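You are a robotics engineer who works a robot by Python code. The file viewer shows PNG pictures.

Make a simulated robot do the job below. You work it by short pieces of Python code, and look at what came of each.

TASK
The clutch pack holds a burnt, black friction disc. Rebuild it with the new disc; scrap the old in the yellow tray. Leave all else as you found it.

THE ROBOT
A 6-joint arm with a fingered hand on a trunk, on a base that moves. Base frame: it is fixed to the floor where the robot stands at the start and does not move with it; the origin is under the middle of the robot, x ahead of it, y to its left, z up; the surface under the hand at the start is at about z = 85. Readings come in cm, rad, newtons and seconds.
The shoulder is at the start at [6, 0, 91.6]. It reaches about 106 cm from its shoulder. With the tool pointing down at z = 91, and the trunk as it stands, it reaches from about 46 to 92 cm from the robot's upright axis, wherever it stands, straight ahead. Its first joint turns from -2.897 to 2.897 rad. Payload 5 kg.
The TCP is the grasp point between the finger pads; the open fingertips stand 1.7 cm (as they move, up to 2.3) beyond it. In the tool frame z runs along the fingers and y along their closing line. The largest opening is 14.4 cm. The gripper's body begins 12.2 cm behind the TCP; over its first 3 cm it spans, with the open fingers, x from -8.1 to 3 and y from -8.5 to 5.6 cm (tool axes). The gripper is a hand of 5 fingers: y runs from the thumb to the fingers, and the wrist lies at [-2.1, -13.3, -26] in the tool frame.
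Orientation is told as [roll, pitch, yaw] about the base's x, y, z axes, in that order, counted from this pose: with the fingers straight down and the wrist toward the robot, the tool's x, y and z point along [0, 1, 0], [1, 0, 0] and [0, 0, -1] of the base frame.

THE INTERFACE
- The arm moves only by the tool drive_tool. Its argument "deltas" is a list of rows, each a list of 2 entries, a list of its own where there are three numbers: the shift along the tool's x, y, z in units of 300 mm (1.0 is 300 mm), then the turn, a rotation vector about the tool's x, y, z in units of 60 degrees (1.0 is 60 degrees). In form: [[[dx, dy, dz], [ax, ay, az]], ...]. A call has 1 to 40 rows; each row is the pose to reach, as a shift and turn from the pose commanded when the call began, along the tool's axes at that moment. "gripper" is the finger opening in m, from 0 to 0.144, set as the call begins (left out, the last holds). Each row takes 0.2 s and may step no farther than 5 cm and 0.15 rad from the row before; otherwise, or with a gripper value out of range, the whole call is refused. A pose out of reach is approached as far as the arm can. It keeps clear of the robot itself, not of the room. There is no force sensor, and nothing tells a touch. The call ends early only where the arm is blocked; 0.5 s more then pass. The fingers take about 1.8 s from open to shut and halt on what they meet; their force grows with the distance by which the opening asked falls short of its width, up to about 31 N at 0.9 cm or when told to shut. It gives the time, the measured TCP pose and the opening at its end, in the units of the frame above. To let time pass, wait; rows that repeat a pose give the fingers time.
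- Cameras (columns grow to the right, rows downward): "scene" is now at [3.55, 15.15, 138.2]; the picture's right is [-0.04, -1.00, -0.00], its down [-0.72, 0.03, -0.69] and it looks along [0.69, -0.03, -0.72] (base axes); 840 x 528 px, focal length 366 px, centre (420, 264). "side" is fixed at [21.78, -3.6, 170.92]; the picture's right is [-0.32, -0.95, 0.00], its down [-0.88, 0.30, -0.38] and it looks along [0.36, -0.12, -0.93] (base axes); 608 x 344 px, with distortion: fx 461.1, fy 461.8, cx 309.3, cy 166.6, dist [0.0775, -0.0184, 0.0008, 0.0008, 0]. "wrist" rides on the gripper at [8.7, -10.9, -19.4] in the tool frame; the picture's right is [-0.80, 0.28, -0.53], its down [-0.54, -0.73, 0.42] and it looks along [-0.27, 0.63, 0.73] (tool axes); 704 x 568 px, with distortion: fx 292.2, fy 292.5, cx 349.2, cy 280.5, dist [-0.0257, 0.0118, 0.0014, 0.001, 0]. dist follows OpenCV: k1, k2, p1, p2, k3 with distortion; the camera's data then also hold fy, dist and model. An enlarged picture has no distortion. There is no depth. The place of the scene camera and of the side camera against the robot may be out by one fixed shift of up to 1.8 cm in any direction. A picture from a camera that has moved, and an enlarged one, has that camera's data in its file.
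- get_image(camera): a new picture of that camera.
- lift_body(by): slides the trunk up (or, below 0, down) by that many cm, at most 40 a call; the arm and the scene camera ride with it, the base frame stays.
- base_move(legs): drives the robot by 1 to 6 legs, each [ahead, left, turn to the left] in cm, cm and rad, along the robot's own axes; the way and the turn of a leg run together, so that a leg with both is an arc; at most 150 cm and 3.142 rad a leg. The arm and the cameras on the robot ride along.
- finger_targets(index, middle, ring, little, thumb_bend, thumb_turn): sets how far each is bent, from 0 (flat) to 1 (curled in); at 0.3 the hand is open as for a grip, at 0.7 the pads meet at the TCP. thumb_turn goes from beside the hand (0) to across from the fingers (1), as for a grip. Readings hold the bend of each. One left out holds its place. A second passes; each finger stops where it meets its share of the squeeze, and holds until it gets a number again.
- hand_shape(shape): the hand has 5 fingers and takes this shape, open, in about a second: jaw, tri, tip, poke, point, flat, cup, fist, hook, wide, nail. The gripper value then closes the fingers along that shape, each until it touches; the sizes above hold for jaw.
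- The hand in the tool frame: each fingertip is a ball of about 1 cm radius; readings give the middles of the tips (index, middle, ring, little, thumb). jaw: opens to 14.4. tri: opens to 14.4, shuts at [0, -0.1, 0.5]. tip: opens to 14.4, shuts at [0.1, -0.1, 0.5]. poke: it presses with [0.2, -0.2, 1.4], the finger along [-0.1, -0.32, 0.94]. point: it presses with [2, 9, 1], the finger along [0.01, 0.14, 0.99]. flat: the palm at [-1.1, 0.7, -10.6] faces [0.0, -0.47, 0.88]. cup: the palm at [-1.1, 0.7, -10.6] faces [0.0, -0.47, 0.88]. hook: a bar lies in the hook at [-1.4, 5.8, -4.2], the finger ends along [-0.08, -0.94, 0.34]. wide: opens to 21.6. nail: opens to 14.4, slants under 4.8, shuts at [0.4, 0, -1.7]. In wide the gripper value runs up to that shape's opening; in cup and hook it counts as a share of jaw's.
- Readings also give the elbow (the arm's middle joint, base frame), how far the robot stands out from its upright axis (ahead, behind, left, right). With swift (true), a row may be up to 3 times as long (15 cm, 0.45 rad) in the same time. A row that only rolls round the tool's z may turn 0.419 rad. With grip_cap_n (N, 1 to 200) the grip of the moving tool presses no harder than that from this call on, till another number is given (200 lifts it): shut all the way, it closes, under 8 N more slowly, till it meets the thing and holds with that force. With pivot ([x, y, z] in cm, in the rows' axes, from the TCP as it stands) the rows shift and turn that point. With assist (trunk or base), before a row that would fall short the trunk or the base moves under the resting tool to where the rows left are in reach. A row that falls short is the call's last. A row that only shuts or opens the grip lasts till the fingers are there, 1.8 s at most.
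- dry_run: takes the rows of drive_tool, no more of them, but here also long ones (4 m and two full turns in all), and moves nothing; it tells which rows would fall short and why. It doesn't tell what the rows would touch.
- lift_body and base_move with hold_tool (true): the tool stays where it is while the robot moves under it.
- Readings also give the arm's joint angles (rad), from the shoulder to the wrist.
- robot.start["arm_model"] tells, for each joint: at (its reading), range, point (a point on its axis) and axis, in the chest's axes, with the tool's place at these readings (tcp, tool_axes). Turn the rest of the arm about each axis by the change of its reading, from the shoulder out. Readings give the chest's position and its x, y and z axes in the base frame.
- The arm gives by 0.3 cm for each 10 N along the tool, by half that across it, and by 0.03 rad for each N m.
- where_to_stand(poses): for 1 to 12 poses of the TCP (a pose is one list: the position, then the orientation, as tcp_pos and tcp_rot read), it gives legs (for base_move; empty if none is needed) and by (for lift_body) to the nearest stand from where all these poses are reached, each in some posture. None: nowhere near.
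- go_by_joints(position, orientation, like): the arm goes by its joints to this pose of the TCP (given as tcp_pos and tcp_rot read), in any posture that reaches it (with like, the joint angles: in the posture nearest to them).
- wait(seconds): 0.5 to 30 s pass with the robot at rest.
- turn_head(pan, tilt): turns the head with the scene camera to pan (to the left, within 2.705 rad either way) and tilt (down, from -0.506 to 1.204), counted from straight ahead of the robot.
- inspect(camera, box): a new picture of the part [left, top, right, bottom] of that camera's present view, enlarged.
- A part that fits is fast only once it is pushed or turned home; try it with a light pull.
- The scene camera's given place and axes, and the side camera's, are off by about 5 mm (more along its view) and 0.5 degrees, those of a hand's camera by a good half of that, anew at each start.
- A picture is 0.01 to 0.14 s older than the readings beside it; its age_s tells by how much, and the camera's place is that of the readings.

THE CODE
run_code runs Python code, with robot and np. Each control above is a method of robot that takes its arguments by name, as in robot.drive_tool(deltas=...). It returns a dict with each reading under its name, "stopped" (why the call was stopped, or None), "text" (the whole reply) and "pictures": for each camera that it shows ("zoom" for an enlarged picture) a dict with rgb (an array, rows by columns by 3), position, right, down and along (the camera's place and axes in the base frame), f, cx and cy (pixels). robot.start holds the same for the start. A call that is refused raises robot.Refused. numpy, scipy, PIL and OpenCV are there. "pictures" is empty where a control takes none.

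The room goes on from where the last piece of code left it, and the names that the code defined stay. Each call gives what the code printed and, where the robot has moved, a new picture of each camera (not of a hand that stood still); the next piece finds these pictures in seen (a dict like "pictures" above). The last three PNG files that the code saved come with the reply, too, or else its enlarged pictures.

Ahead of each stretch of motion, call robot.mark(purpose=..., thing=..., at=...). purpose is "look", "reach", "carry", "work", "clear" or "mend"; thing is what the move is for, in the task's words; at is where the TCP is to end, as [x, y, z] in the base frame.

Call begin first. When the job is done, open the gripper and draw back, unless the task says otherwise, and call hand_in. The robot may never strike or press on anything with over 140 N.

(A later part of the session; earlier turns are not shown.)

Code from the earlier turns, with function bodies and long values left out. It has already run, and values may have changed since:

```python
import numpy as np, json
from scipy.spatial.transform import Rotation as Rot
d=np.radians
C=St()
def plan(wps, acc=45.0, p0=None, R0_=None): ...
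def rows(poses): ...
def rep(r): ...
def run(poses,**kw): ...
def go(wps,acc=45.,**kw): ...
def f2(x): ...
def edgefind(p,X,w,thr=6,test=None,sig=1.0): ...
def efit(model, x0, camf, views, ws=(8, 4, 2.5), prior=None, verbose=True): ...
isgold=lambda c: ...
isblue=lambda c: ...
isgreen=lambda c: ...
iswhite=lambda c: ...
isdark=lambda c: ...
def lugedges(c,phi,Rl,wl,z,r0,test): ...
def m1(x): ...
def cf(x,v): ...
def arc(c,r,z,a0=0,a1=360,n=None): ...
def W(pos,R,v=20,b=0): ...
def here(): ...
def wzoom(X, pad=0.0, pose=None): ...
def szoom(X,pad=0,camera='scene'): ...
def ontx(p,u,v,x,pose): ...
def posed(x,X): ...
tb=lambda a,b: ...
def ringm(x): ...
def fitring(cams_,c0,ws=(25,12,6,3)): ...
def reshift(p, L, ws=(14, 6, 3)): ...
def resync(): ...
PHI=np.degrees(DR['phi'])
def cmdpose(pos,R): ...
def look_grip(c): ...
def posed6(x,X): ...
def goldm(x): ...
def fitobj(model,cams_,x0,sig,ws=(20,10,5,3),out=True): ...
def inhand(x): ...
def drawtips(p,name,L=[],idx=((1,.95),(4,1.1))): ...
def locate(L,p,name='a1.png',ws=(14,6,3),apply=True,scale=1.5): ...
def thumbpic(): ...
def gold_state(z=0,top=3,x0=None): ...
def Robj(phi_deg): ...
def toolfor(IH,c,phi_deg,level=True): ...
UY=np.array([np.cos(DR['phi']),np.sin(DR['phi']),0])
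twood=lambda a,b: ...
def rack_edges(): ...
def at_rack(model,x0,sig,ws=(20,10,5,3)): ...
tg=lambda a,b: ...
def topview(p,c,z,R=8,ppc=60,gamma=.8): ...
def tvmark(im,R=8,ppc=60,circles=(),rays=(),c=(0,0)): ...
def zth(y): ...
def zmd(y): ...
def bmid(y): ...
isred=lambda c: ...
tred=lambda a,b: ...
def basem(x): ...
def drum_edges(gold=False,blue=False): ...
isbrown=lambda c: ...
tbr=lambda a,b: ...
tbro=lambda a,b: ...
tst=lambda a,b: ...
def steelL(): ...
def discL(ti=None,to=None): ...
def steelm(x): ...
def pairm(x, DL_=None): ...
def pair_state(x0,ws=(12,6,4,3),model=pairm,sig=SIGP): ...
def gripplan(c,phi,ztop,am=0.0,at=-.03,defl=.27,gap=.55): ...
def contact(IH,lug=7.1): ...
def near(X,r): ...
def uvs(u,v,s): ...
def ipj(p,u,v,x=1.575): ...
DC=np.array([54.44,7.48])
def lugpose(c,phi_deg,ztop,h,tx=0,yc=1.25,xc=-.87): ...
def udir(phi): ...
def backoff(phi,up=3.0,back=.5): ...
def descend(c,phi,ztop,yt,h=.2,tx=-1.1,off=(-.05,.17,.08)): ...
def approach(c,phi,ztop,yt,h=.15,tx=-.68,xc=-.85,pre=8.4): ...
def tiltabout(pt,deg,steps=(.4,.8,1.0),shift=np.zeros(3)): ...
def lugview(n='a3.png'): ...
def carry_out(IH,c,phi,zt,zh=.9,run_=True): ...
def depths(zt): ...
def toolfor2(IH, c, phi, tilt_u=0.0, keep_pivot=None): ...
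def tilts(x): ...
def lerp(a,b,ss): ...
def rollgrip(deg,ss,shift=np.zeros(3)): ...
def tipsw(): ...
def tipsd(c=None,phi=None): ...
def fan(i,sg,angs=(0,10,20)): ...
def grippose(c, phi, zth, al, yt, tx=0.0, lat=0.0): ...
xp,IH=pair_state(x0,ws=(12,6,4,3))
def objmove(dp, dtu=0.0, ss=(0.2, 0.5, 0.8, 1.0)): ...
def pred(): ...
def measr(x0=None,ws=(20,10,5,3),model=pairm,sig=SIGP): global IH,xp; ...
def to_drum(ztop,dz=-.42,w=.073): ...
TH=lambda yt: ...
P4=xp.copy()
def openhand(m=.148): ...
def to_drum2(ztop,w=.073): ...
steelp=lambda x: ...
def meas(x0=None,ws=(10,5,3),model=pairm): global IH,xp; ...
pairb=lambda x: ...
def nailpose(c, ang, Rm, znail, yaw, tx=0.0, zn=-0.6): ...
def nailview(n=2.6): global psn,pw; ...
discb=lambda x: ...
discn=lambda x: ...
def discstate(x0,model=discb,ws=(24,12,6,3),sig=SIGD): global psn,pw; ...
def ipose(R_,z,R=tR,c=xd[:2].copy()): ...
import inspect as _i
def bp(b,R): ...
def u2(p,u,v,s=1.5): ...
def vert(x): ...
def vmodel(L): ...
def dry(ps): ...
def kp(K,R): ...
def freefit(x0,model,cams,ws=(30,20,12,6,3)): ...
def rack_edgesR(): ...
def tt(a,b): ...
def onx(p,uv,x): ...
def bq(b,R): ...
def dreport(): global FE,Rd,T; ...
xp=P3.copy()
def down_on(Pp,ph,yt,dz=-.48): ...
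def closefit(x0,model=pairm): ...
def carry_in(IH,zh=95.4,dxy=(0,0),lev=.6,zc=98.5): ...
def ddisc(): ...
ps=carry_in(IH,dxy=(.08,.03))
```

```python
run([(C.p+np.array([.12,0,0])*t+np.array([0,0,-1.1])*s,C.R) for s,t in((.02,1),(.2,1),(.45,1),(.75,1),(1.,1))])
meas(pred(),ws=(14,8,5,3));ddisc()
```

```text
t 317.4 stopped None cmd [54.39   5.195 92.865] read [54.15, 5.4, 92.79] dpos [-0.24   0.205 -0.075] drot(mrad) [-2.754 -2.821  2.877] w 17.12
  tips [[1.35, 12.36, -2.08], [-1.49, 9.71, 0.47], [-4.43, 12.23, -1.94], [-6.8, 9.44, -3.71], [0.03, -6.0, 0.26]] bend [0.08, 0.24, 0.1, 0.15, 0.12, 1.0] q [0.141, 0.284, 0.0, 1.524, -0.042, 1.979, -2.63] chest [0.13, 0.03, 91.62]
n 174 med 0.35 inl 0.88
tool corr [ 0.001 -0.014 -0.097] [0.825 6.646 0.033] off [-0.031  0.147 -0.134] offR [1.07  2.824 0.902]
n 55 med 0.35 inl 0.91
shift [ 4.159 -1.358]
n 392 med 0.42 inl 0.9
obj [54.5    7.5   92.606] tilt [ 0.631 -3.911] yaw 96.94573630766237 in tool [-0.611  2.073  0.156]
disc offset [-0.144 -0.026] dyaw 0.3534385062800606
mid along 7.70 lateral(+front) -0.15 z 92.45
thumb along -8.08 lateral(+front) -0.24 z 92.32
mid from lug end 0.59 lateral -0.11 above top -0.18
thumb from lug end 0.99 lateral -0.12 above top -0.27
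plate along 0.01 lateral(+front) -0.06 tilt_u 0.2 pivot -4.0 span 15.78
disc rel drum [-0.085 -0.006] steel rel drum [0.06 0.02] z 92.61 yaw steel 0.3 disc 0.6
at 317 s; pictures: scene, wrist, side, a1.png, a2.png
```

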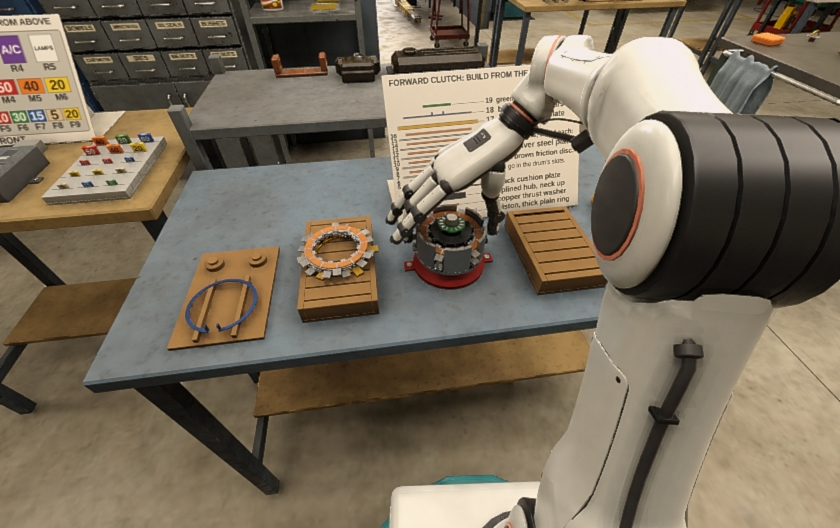

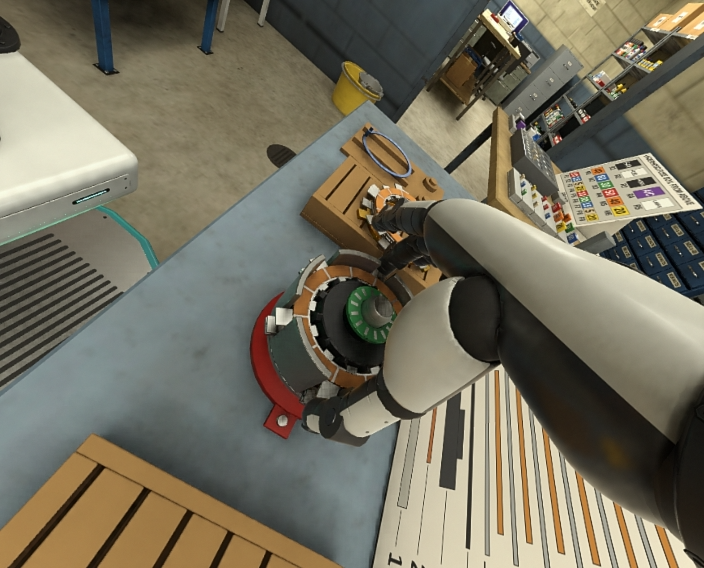

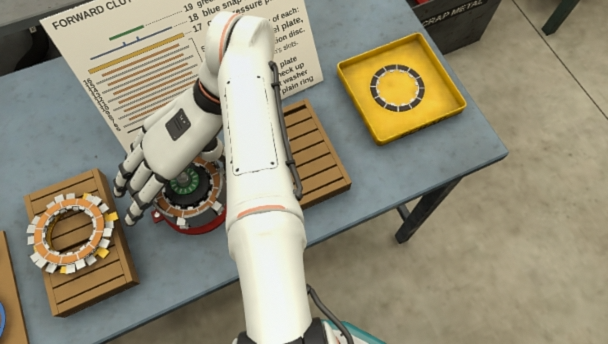

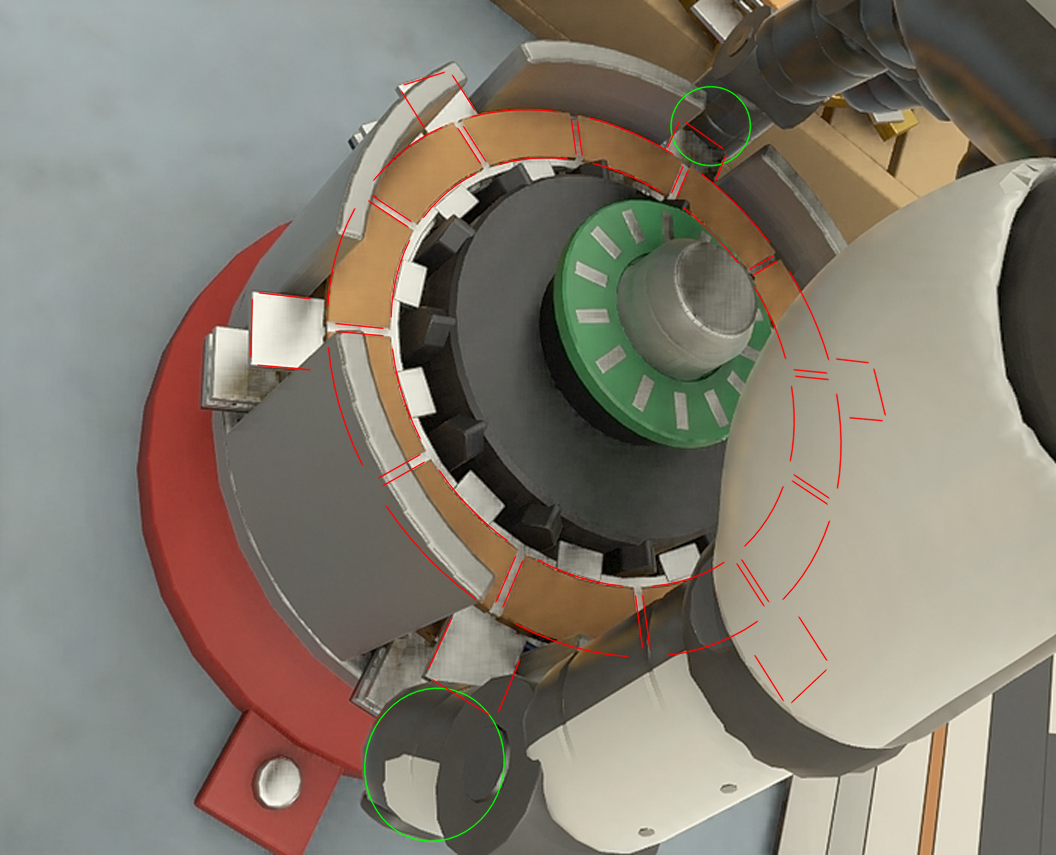

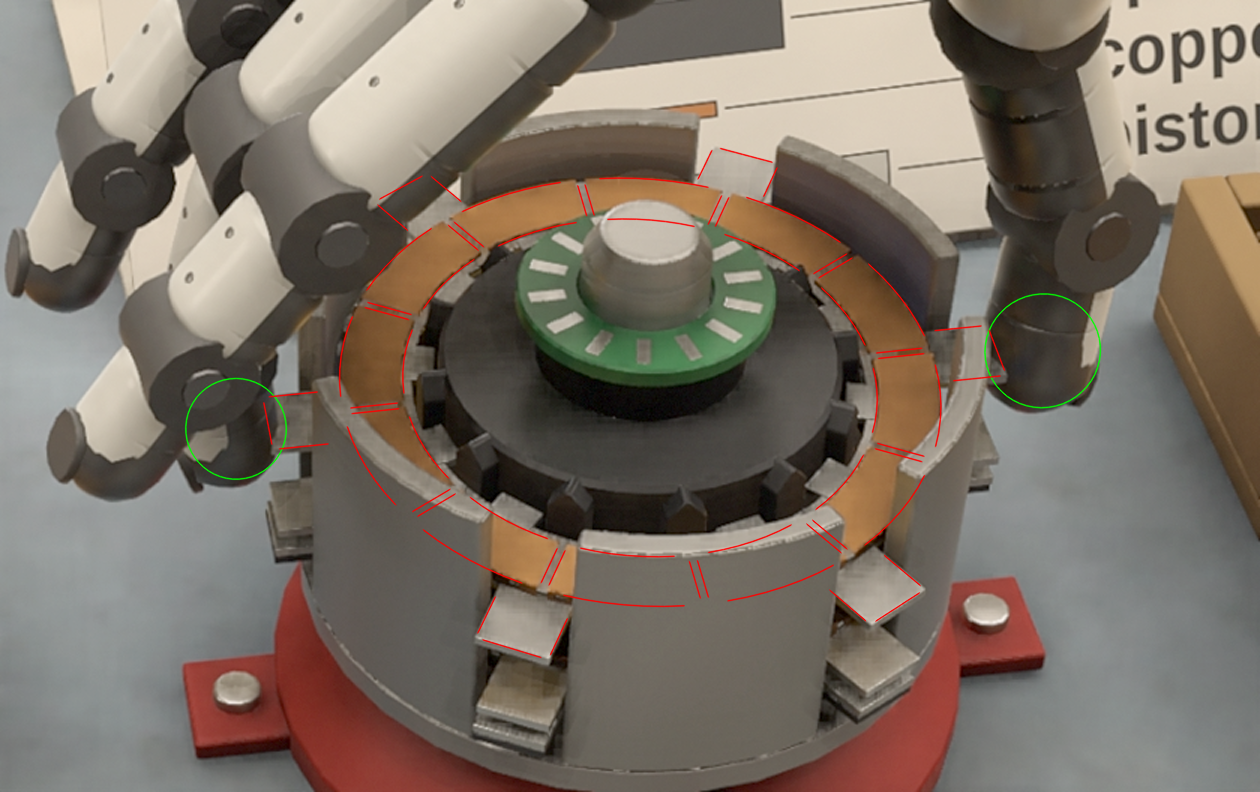

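```python
run([(C.p+np.array([-.03,0,-1.2])*s,C.R) for s in(.15,.45,.78,1.)])
robot.mark(purpose='clear',thing='steel plate with the new disc',at=list(np.round(np.r_[C.p[:2],98.6],1)))
rep(robot.finger_targets(middle=0.16))
go([(C.p-UY*.6+[0,0,.15],C.R,6,.3),(C.p-UY*.6+[0,0,4.6],C.R,16,1.5),(np.r_[C.p[0],C.p[1]+2.,98.7],C.R,16,0)],acc=45)
meas(np.r_[DC[0],DC[1],91.0,0,0,d(PHI),0,0,0],ws=(12,6,4,3));ddisc()
```

```text
t 318.5 stopped None cmd [54.36   5.195 91.665] read [54.16, 5.22, 91.81] dpos [-0.2    0.025  0.145] drot(mrad) [-2.754 -2.821  2.877] w 17.12
  tips [[1.35, 12.36, -2.08], [-1.49, 9.71, 0.47], [-4.43, 12.23, -1.94], [-6.8, 9.44, -3.71], [0.03, -6.0, 0.26]] bend [0.08, 0.24, 0.1, 0.15, 0.11, 1.0] q [0.141, 0.29, 0.0, 1.543, -0.028, 1.951, -2.63] chest [0.13, 0.03, 91.63]
t 319.4 stopped None cmd [54.36   5.195 91.665] read [54.16, 5.19, 91.76] dpos [-0.2   -0.005  0.095] drot(mrad) [-2.754 -2.821  2.877] w 17.17
  tips [[1.51, 12.41, -2.04], [-1.41, 11.66, -0.11], [-4.43, 12.23, -1.94], [-6.8, 9.44, -3.71], [0.03, -6.0, 0.26]] bend [0.08, 0.16, 0.1, 0.15, 0.16, 1.0] q [0.141, 0.29, 0.0, 1.545, -0.026, 1.95, -2.632] chest [0.13, 0.03, 91.63]
t 321.0 stopped None cmd [54.36   7.195 98.7  ] read [54.27, 7.29, 98.95] dpos [-0.09   0.095  0.25 ] drot(mrad) [-4.707 -3.255  2.879] w 17.11
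  tips [[1.41, 12.45, -2.12], [-1.49, 11.62, -0.19], [-4.43, 12.23, -1.94], [-6.8, 9.44, -3.71], [0.03, -6.0, 0.26]] bend [0.08, 0.16, 0.1, 0.15, 0.17, 1.0] q [0.105, 0.265, 0.0, 1.403, -0.105, 2.119, -2.599] chest [0.12, 0.04, 91.63]
n 256 med 0.37 inl 0.93
tool corr [ 0.057 -0.073  0.253] [1.451 4.399 0.02 ] off [0.026 0.074 0.118] offR [-0.259  0.144  0.892]
n 130 med 0.56 inl 0.87
shift [ 4.526 -1.353]
n 354 med 0.34 inl 0.94
obj [54.421  7.588 90.984] tilt [-0.025  0.14 ] yaw 96.65094210999268 in tool [-0.349  0.123  7.832]
disc offset [-0.079 -0.058] dyaw 0.13807152327017258
mid along 11.50 lateral(+front) -0.23 z 99.23
thumb along -6.17 lateral(+front) -0.49 z 98.42
mid from lug end 4.29 lateral -0.21 above top 8.25
thumb from lug end -0.82 lateral -0.48 above top 7.44
plate along 0.11 lateral(+front) 0.01 tilt_u -0.0 pivot 0.1 span 17.69
disc rel drum [-0.098  0.05 ] steel rel drum [-0.019  0.108] z 90.98 yaw steel -0.0 disc 0.1
at 321 s; pictures: scene, wrist, side, a1.png, a2.png
```

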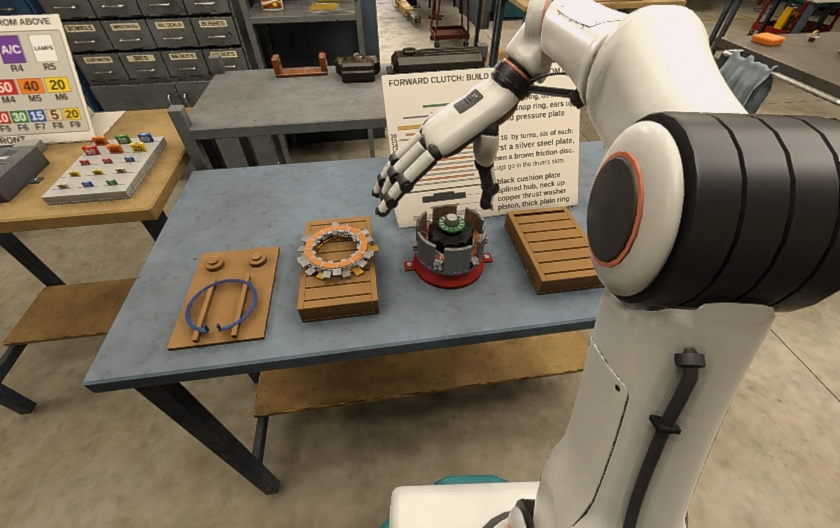

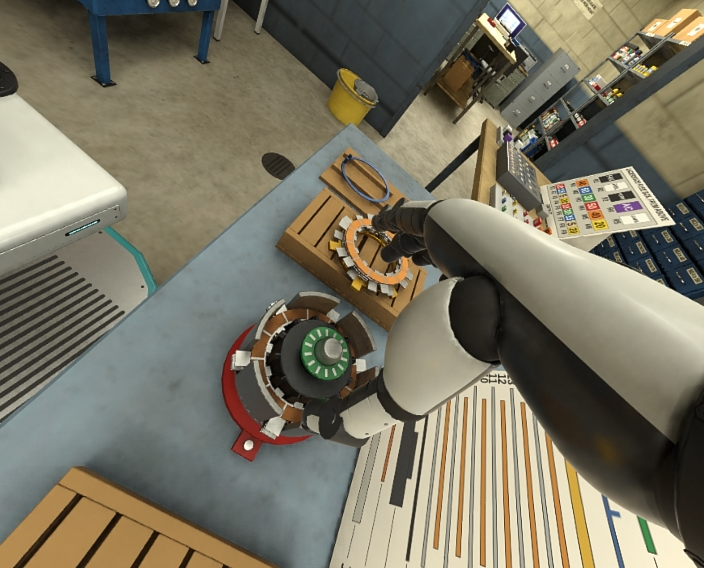

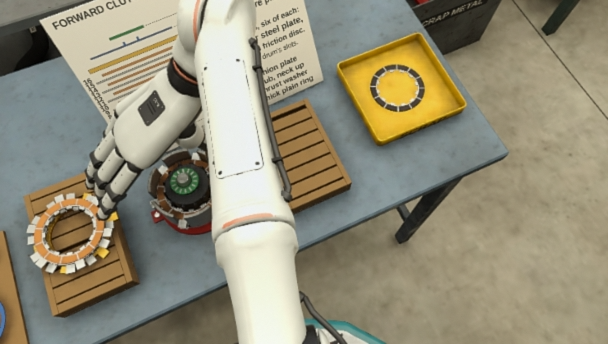

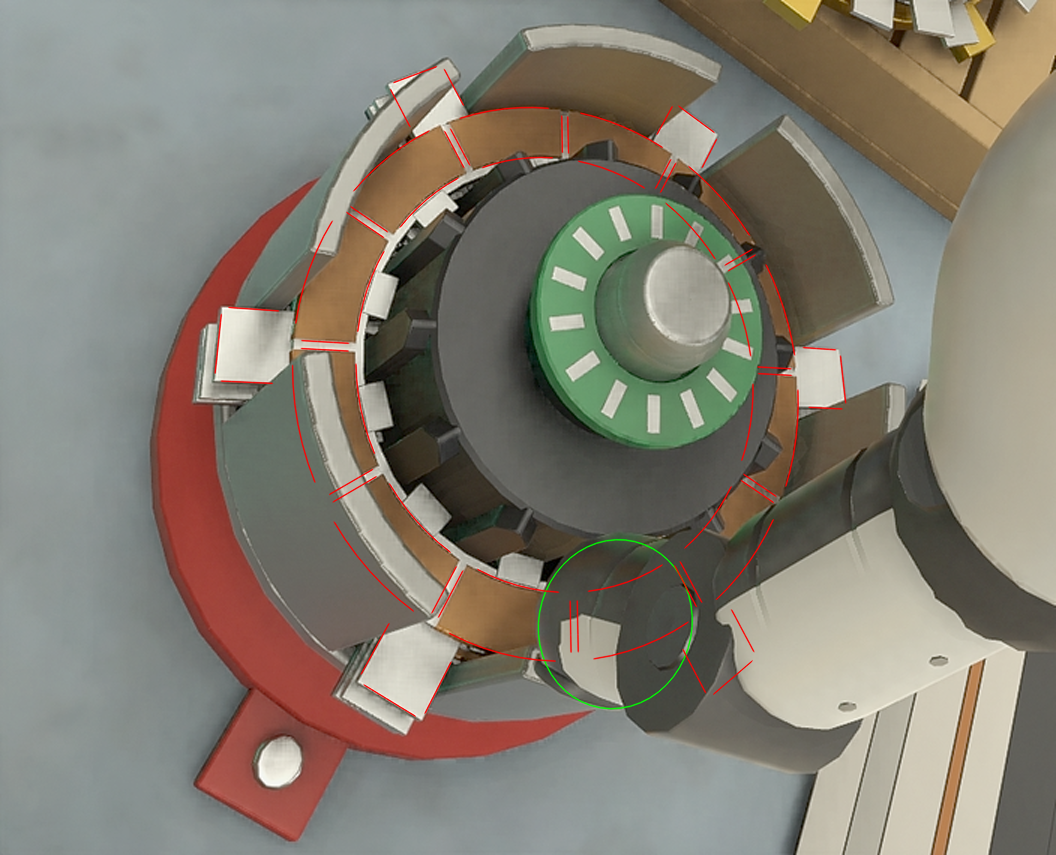

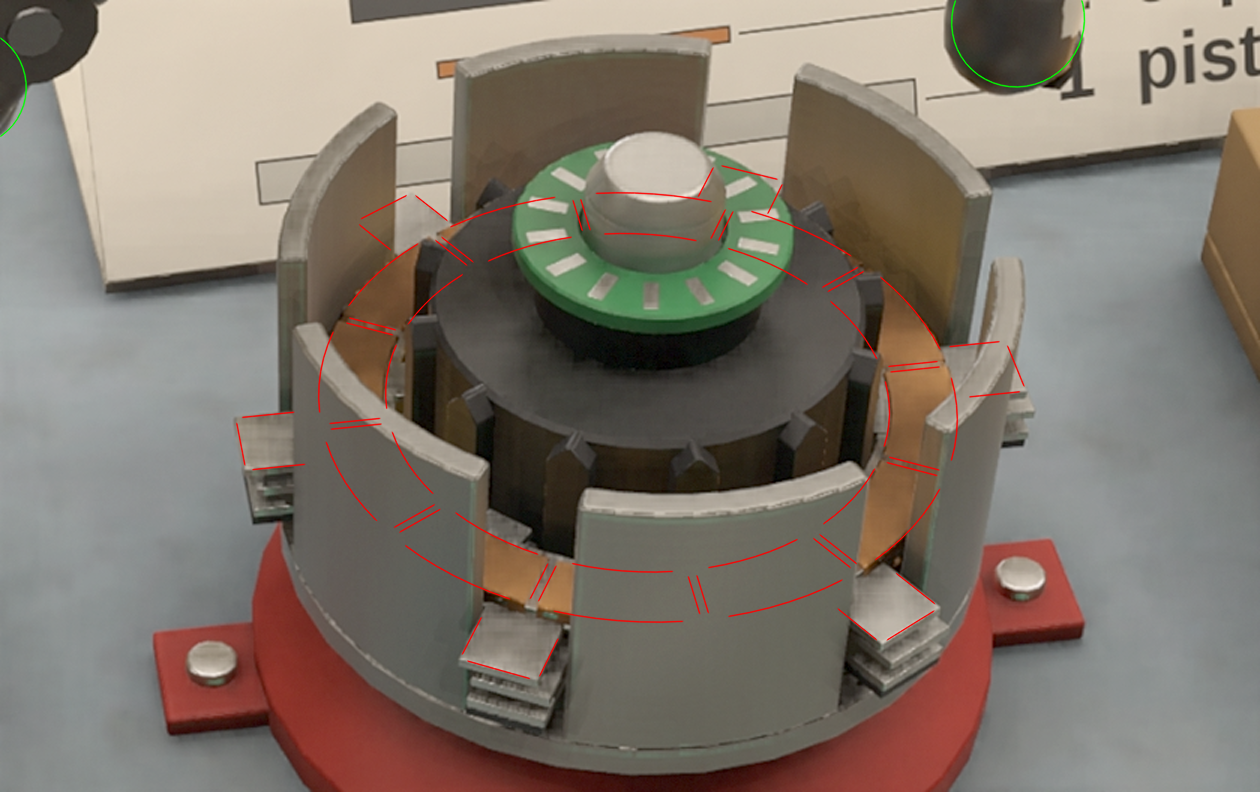

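```python
def to_rack(Pp,zh=4.0):
    ph=np.degrees(Pp[5]);C.off=np.array([-.04,.17,.06]);C.offR=Rot.from_rotvec([.001,-.001,-.005]).as_matrix()
    pre,Rg=grippose(Pp,ph,Pp[2]-.5,-8.55,-4.8)
    robot.mark(purpose='reach',thing='steel plate with friction disc',at=list(np.round(pre,1)))
    ps=plan([W(np.r_[pre[0],pre[1]-4,98.7],Rg,18,3.5),W(pre+[0,0,zh],Rg,14)],acc=35);print(len(ps))
    run(ps,gripper=.073)
    return openhand(.148)
yt=to_rack(P4)
measr(P4.copy(),ws=(12,8,5,3));P4=xp.copy()
```

```text
9
t 323.9 stopped None cmd [51.628 25.336 94.605] read [51.58, 25.25, 94.68] dpos [-0.048 -0.086  0.075] drot(mrad) [-0.38   1.469 -1.81 ] w 7.34
  tips [[0.84, 4.68, 0.51], [-1.58, 4.67, 0.45], [-3.94, 4.86, 0.06], [-6.0, 5.02, -1.71], [-0.02, -4.77, 0.33]] bend [0.5, 0.49, 0.49, 0.5, 0.5, 1.0] q [-0.262, 0.026, 0.0, 1.791, 0.291, 1.243, -1.621] chest [0.1, 0.08, 91.62]
t 325.2 stopped None cmd [51.628 25.336 94.605] read [51.58, 25.25, 94.7] dpos [-0.048 -0.086  0.095] drot(mrad) [-0.923 -0.456 -1.806] w 13.57
  tips [[1.24, 10.14, -0.74], [-1.44, 10.4, -0.01], [-4.16, 10.29, -1.03], [-6.72, 9.29, -3.52], [-0.02, -4.77, 0.33]] bend [0.22, 0.21, 0.2, 0.2, 0.51, 0.99] q [-0.262, 0.026, 0.0, 1.789, 0.291, 1.243, -1.621] chest [0.1, 0.08, 91.63]
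n 118 med 0.09 inl 1.0
tool corr [ 0.069 -0.166 -0.145] [-0.051 -3.482  0.368] off [ 0.029  0.004 -0.085] offR [ 2.033 -4.934 -3.436]
n 129 med 0.4 inl 0.82
shift [ 3.018 -0.847]
n 527 med 0.56 inl 0.93
obj [53.55  28.663 90.632] tilt [-0.139  0.124] yaw 68.53646233470619 in tool [-0.898  3.706  3.898]
mid from lug end -0.41 lateral 0.13 above top 3.94
thumb from lug end 1.44 lateral 0.07 above top 3.52
disc [ 0.008 -0.076] [0.005] tilt_u -0.2 pivot 0.1 span 15.24
[[55.89  34.948 94.556]
 [50.371 20.748 94.18 ]]
at 325 s; pictures: scene, wrist, side, a1.png, a2.png
```

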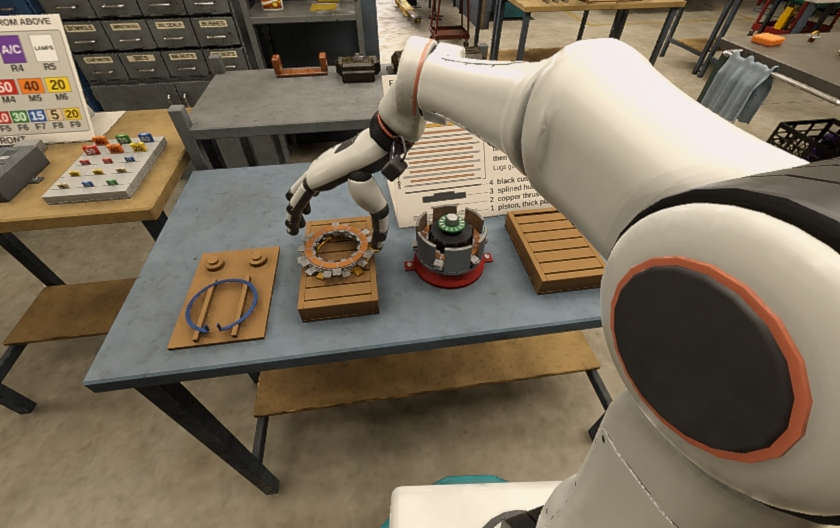

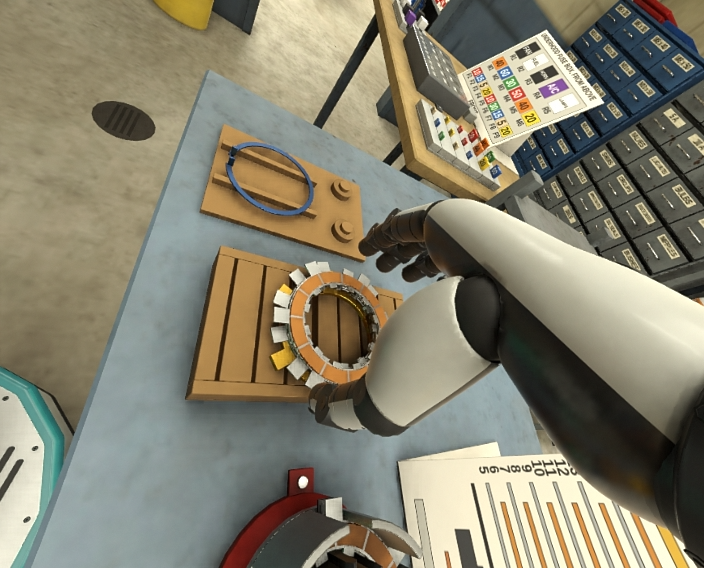

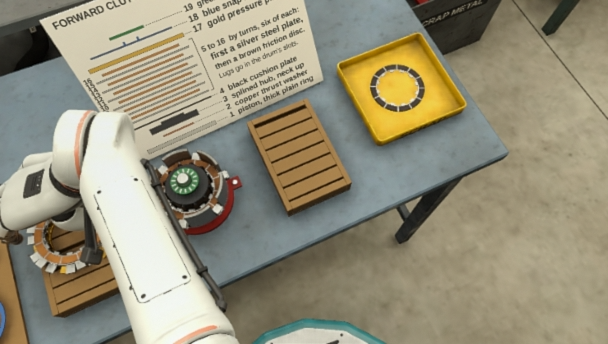

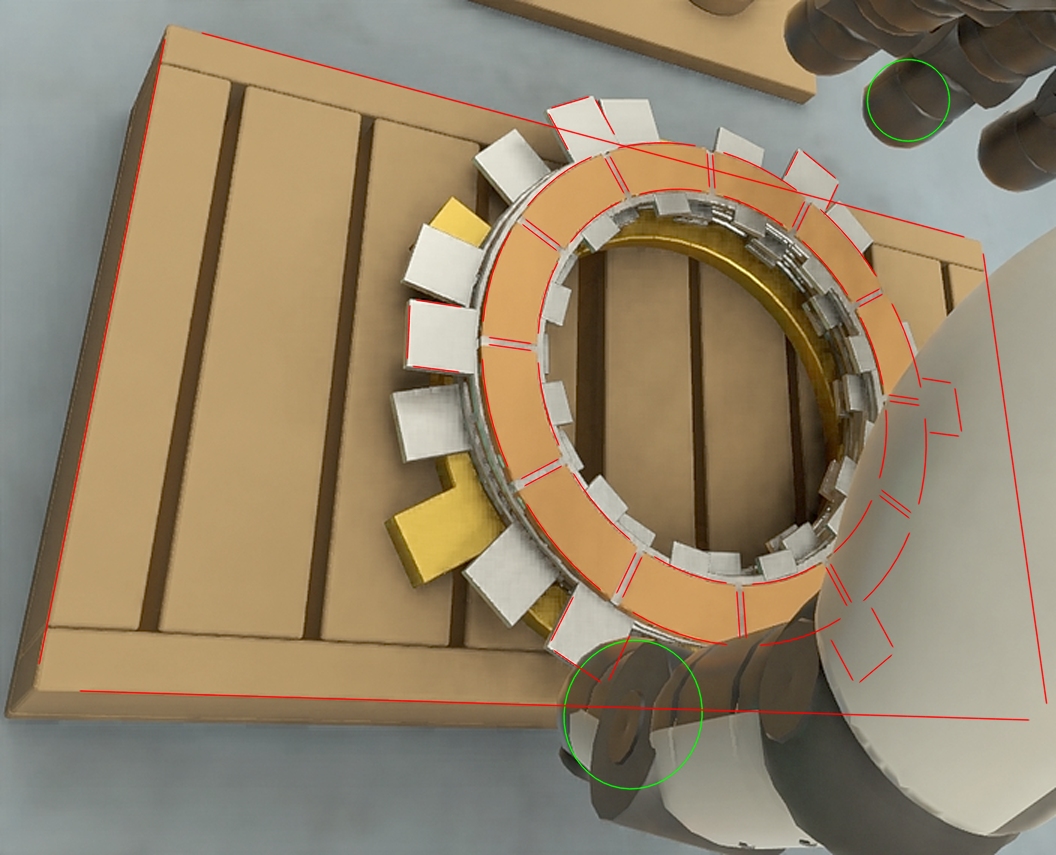

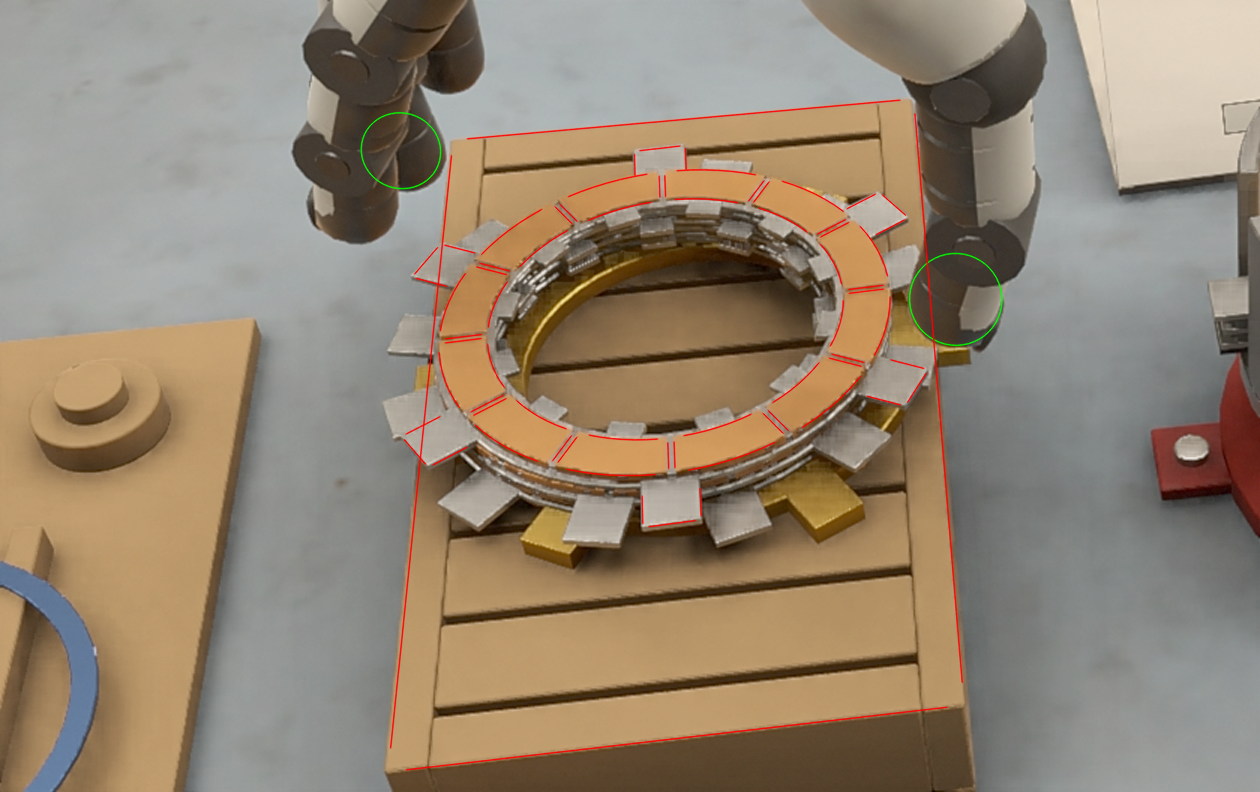

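```python
def grab(Pp,yt,dz=-.55,al=-7.85,lat=0.,m=0.29):
    ph=np.degrees(Pp[5]);pre,Rg=grippose(Pp,ph,Pp[2]+dz,-8.55,yt,lat=lat);tch,_=grippose(Pp,ph,Pp[2]+dz,al,yt,lat=lat)
    robot.mark(purpose='reach',thing='steel plate with friction disc',at=list(np.round(tch,1)))
    go([W(pre+[0,0,2.2],Rg,5,.8),W(pre+[0,0,.05],Rg,6,.25),W(tch,Rg,2)],acc=25)
    robot.mark(purpose='work',thing='steel plate with friction disc',at=list(np.round(tch,1)))
    rep(robot.finger_targets(middle=m))
P4[2]=90.66;C.off=np.array([0.02,.04,-.04])
grab(P4,yt)
x0=P4.copy();x0[:3]-=udir(68.5)*.6
measr(x0,ws=(24,12,5,3))
```

```text
t 326.7 stopped None cmd [51.929 25.914 90.63 ] read [51.91, 25.98, 90.64] dpos [-0.019  0.066  0.01 ] drot(mrad) [-1.554 -2.912 -0.338] w 16.03
  tips [[1.45, 12.4, -2.2], [-1.54, 12.13, -0.52], [-4.26, 12.19, -1.93], [-6.8, 9.47, -3.78], [0.07, -4.96, 0.47]] bend [0.09, 0.14, 0.1, 0.15, 0.34, 1.0] q [-0.276, 0.063, 0.0, 1.843, 0.351, 1.154, -1.651] chest [0.1, 0.08, 91.63]
t 327.8 stopped None cmd [51.929 25.914 90.63 ] read [51.9, 26.0, 90.83] dpos [-0.029  0.086  0.2  ] drot(mrad) [ 4.938 -5.719  0.651] w 16.97
  tips [[1.45, 12.4, -2.2], [-1.6, 9.95, 0.48], [-4.26, 12.19, -1.93], [-6.8, 9.47, -3.78], [-0.12, -5.81, 0.42]] bend [0.09, 0.23, 0.1, 0.15, 0.32, 1.0] q [-0.272, 0.059, 0.0, 1.847, 0.361, 1.15, -1.658] chest [0.09, 0.08, 91.63]
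n 117 med 0.1 inl 0.97
tool corr [-0.033  0.11   0.084] [ 0.391 -2.198 -0.804] off [-0.013  0.15   0.044] offR [ 8.322 -8.925 -2.152]
n 99 med 0.39 inl 0.9
shift [ 1.385 -0.558]
n 443 med 0.5 inl 0.89
obj [53.354 27.881 90.705] tilt [-0.424  0.303] yaw 68.5130664470251 in tool [-0.904  2.133 -0.014]
mid from lug end 0.75 lateral 0.14 above top -0.37
thumb from lug end 0.87 lateral -0.07 above top -0.56
disc [ 0.025 -0.076] [0.032] tilt_u -0.5 pivot 0.1 span 15.83
[[56.102 35.236 90.269]
 [50.492 20.434 90.213]]
at 328 s; pictures: scene, wrist, side, a1.png, a2.png
```

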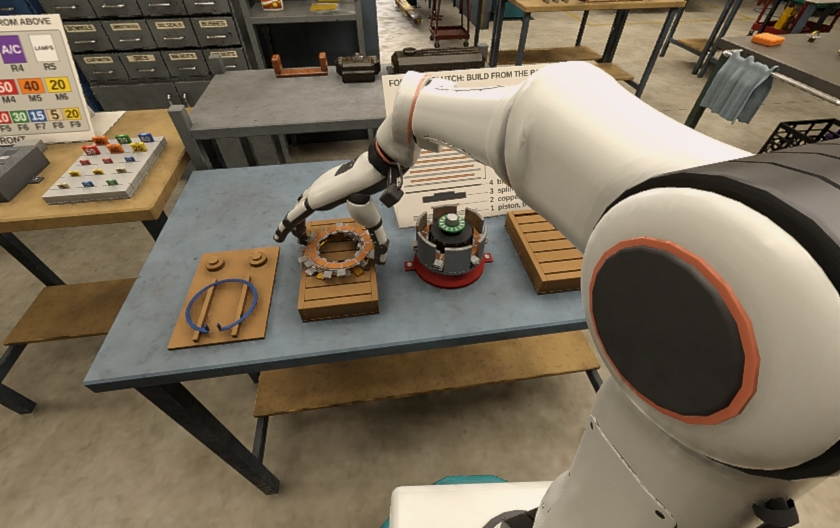

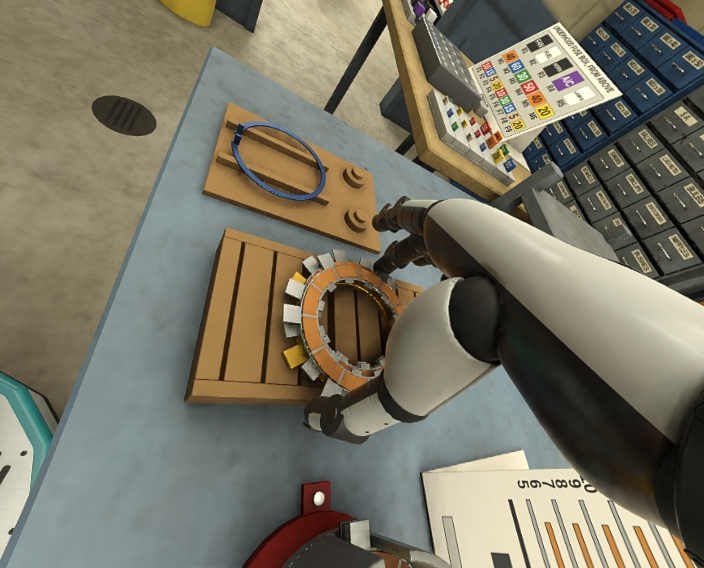

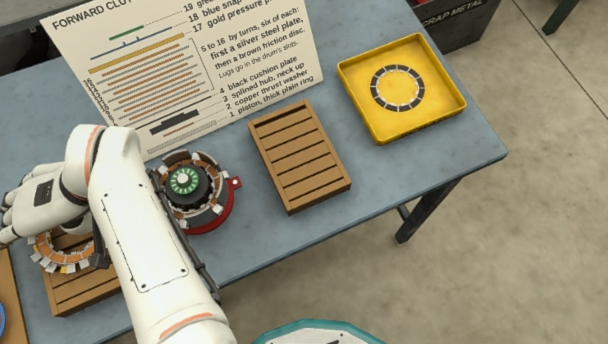

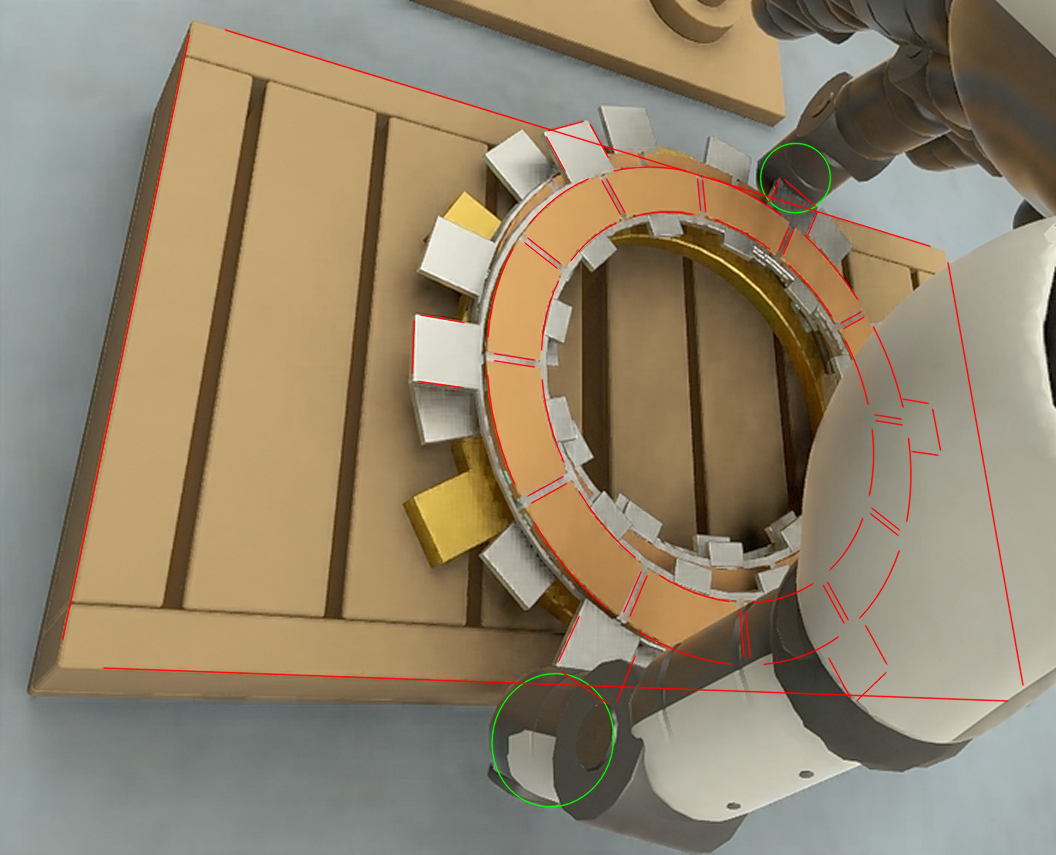

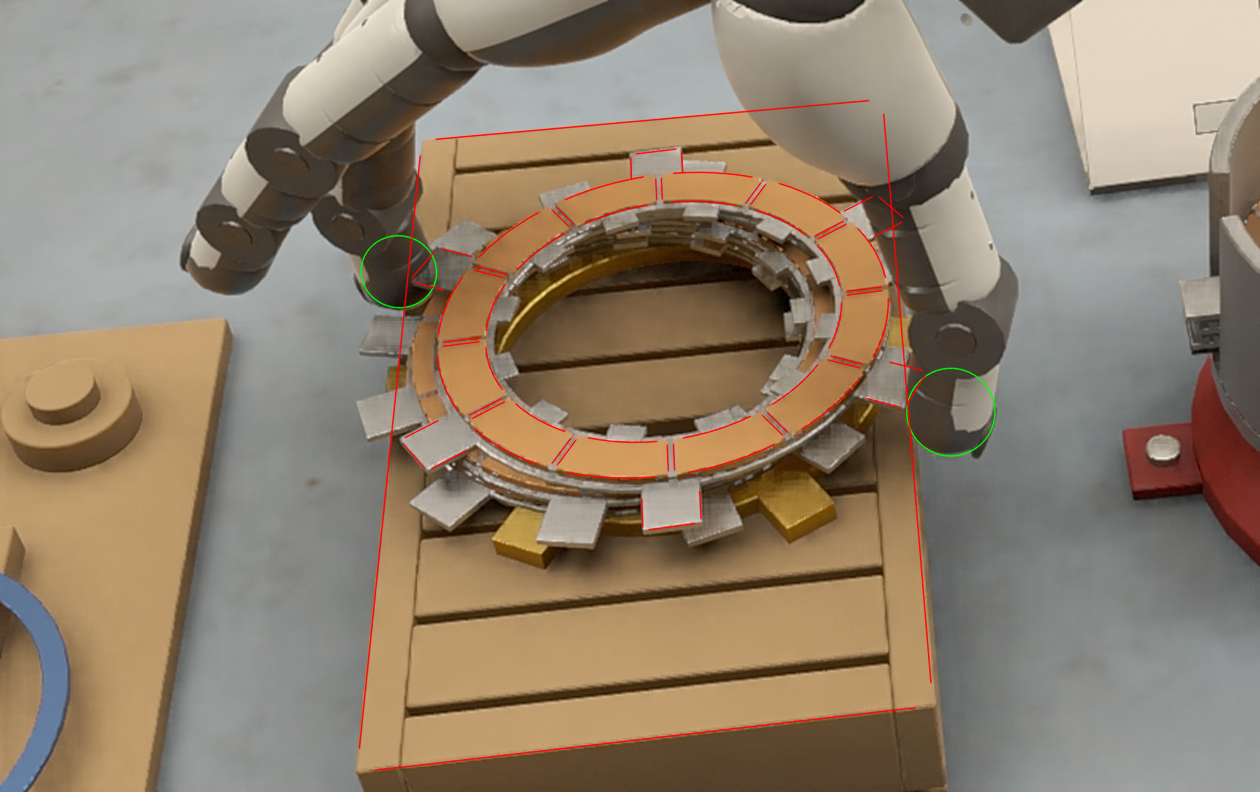

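```python
robot.mark(purpose='carry',thing='steel plate with friction disc',at=list(np.round(C.p+[0,0,1.3],1)))
run([(C.p+np.array([0,0,1.3])*s,C.R) for s in(.04,.16,.36,.62,.86,1.)])
measr(pred(),ws=(20,10,5,3))
```

```text
t 329.3 stopped None cmd [51.929 25.914 91.93 ] read [51.93, 25.94, 91.89] dpos [ 0.001  0.026 -0.04 ] drot(mrad) [-0.063 -1.246 -0.346] w 17.11
  tips [[1.45, 12.4, -2.2], [-1.64, 9.72, 0.5], [-4.26, 12.19, -1.93], [-6.8, 9.47, -3.78], [0.05, -6.0, 0.32]] bend [0.09, 0.24, 0.1, 0.15, 0.11, 1.0] q [-0.276, 0.054, 0.0, 1.82, 0.332, 1.182, -1.637] chest [0.1, 0.08, 91.63]
n 116 med 0.15 inl 0.99
tool corr [-0.008  0.034 -0.057] [ 0.443 -3.369  0.04 ] off [-0.02   0.184 -0.012] offR [ 3.383 -5.614 -2.303]
n 95 med 0.32 inl 0.91
shift [ 0.938 -0.545]
n 416 med 0.46 inl 0.84
obj [53.261 27.72  91.94 ] tilt [-0.606  1.621] yaw 68.55959354200861 in tool [-0.873  1.922 -0.019]
mid from lug end 0.74 lateral 0.05 above top -0.35
thumb from lug end 0.87 lateral 0.07 above top -0.51
disc [ 0.015 -0.084] [-0.164] tilt_u -1.2 pivot 1.3 span 15.81
[[56.072 35.035 91.432]
 [50.268 20.328 91.589]]
at 329 s; pictures: scene, wrist, side, a1.png, a2.png
```

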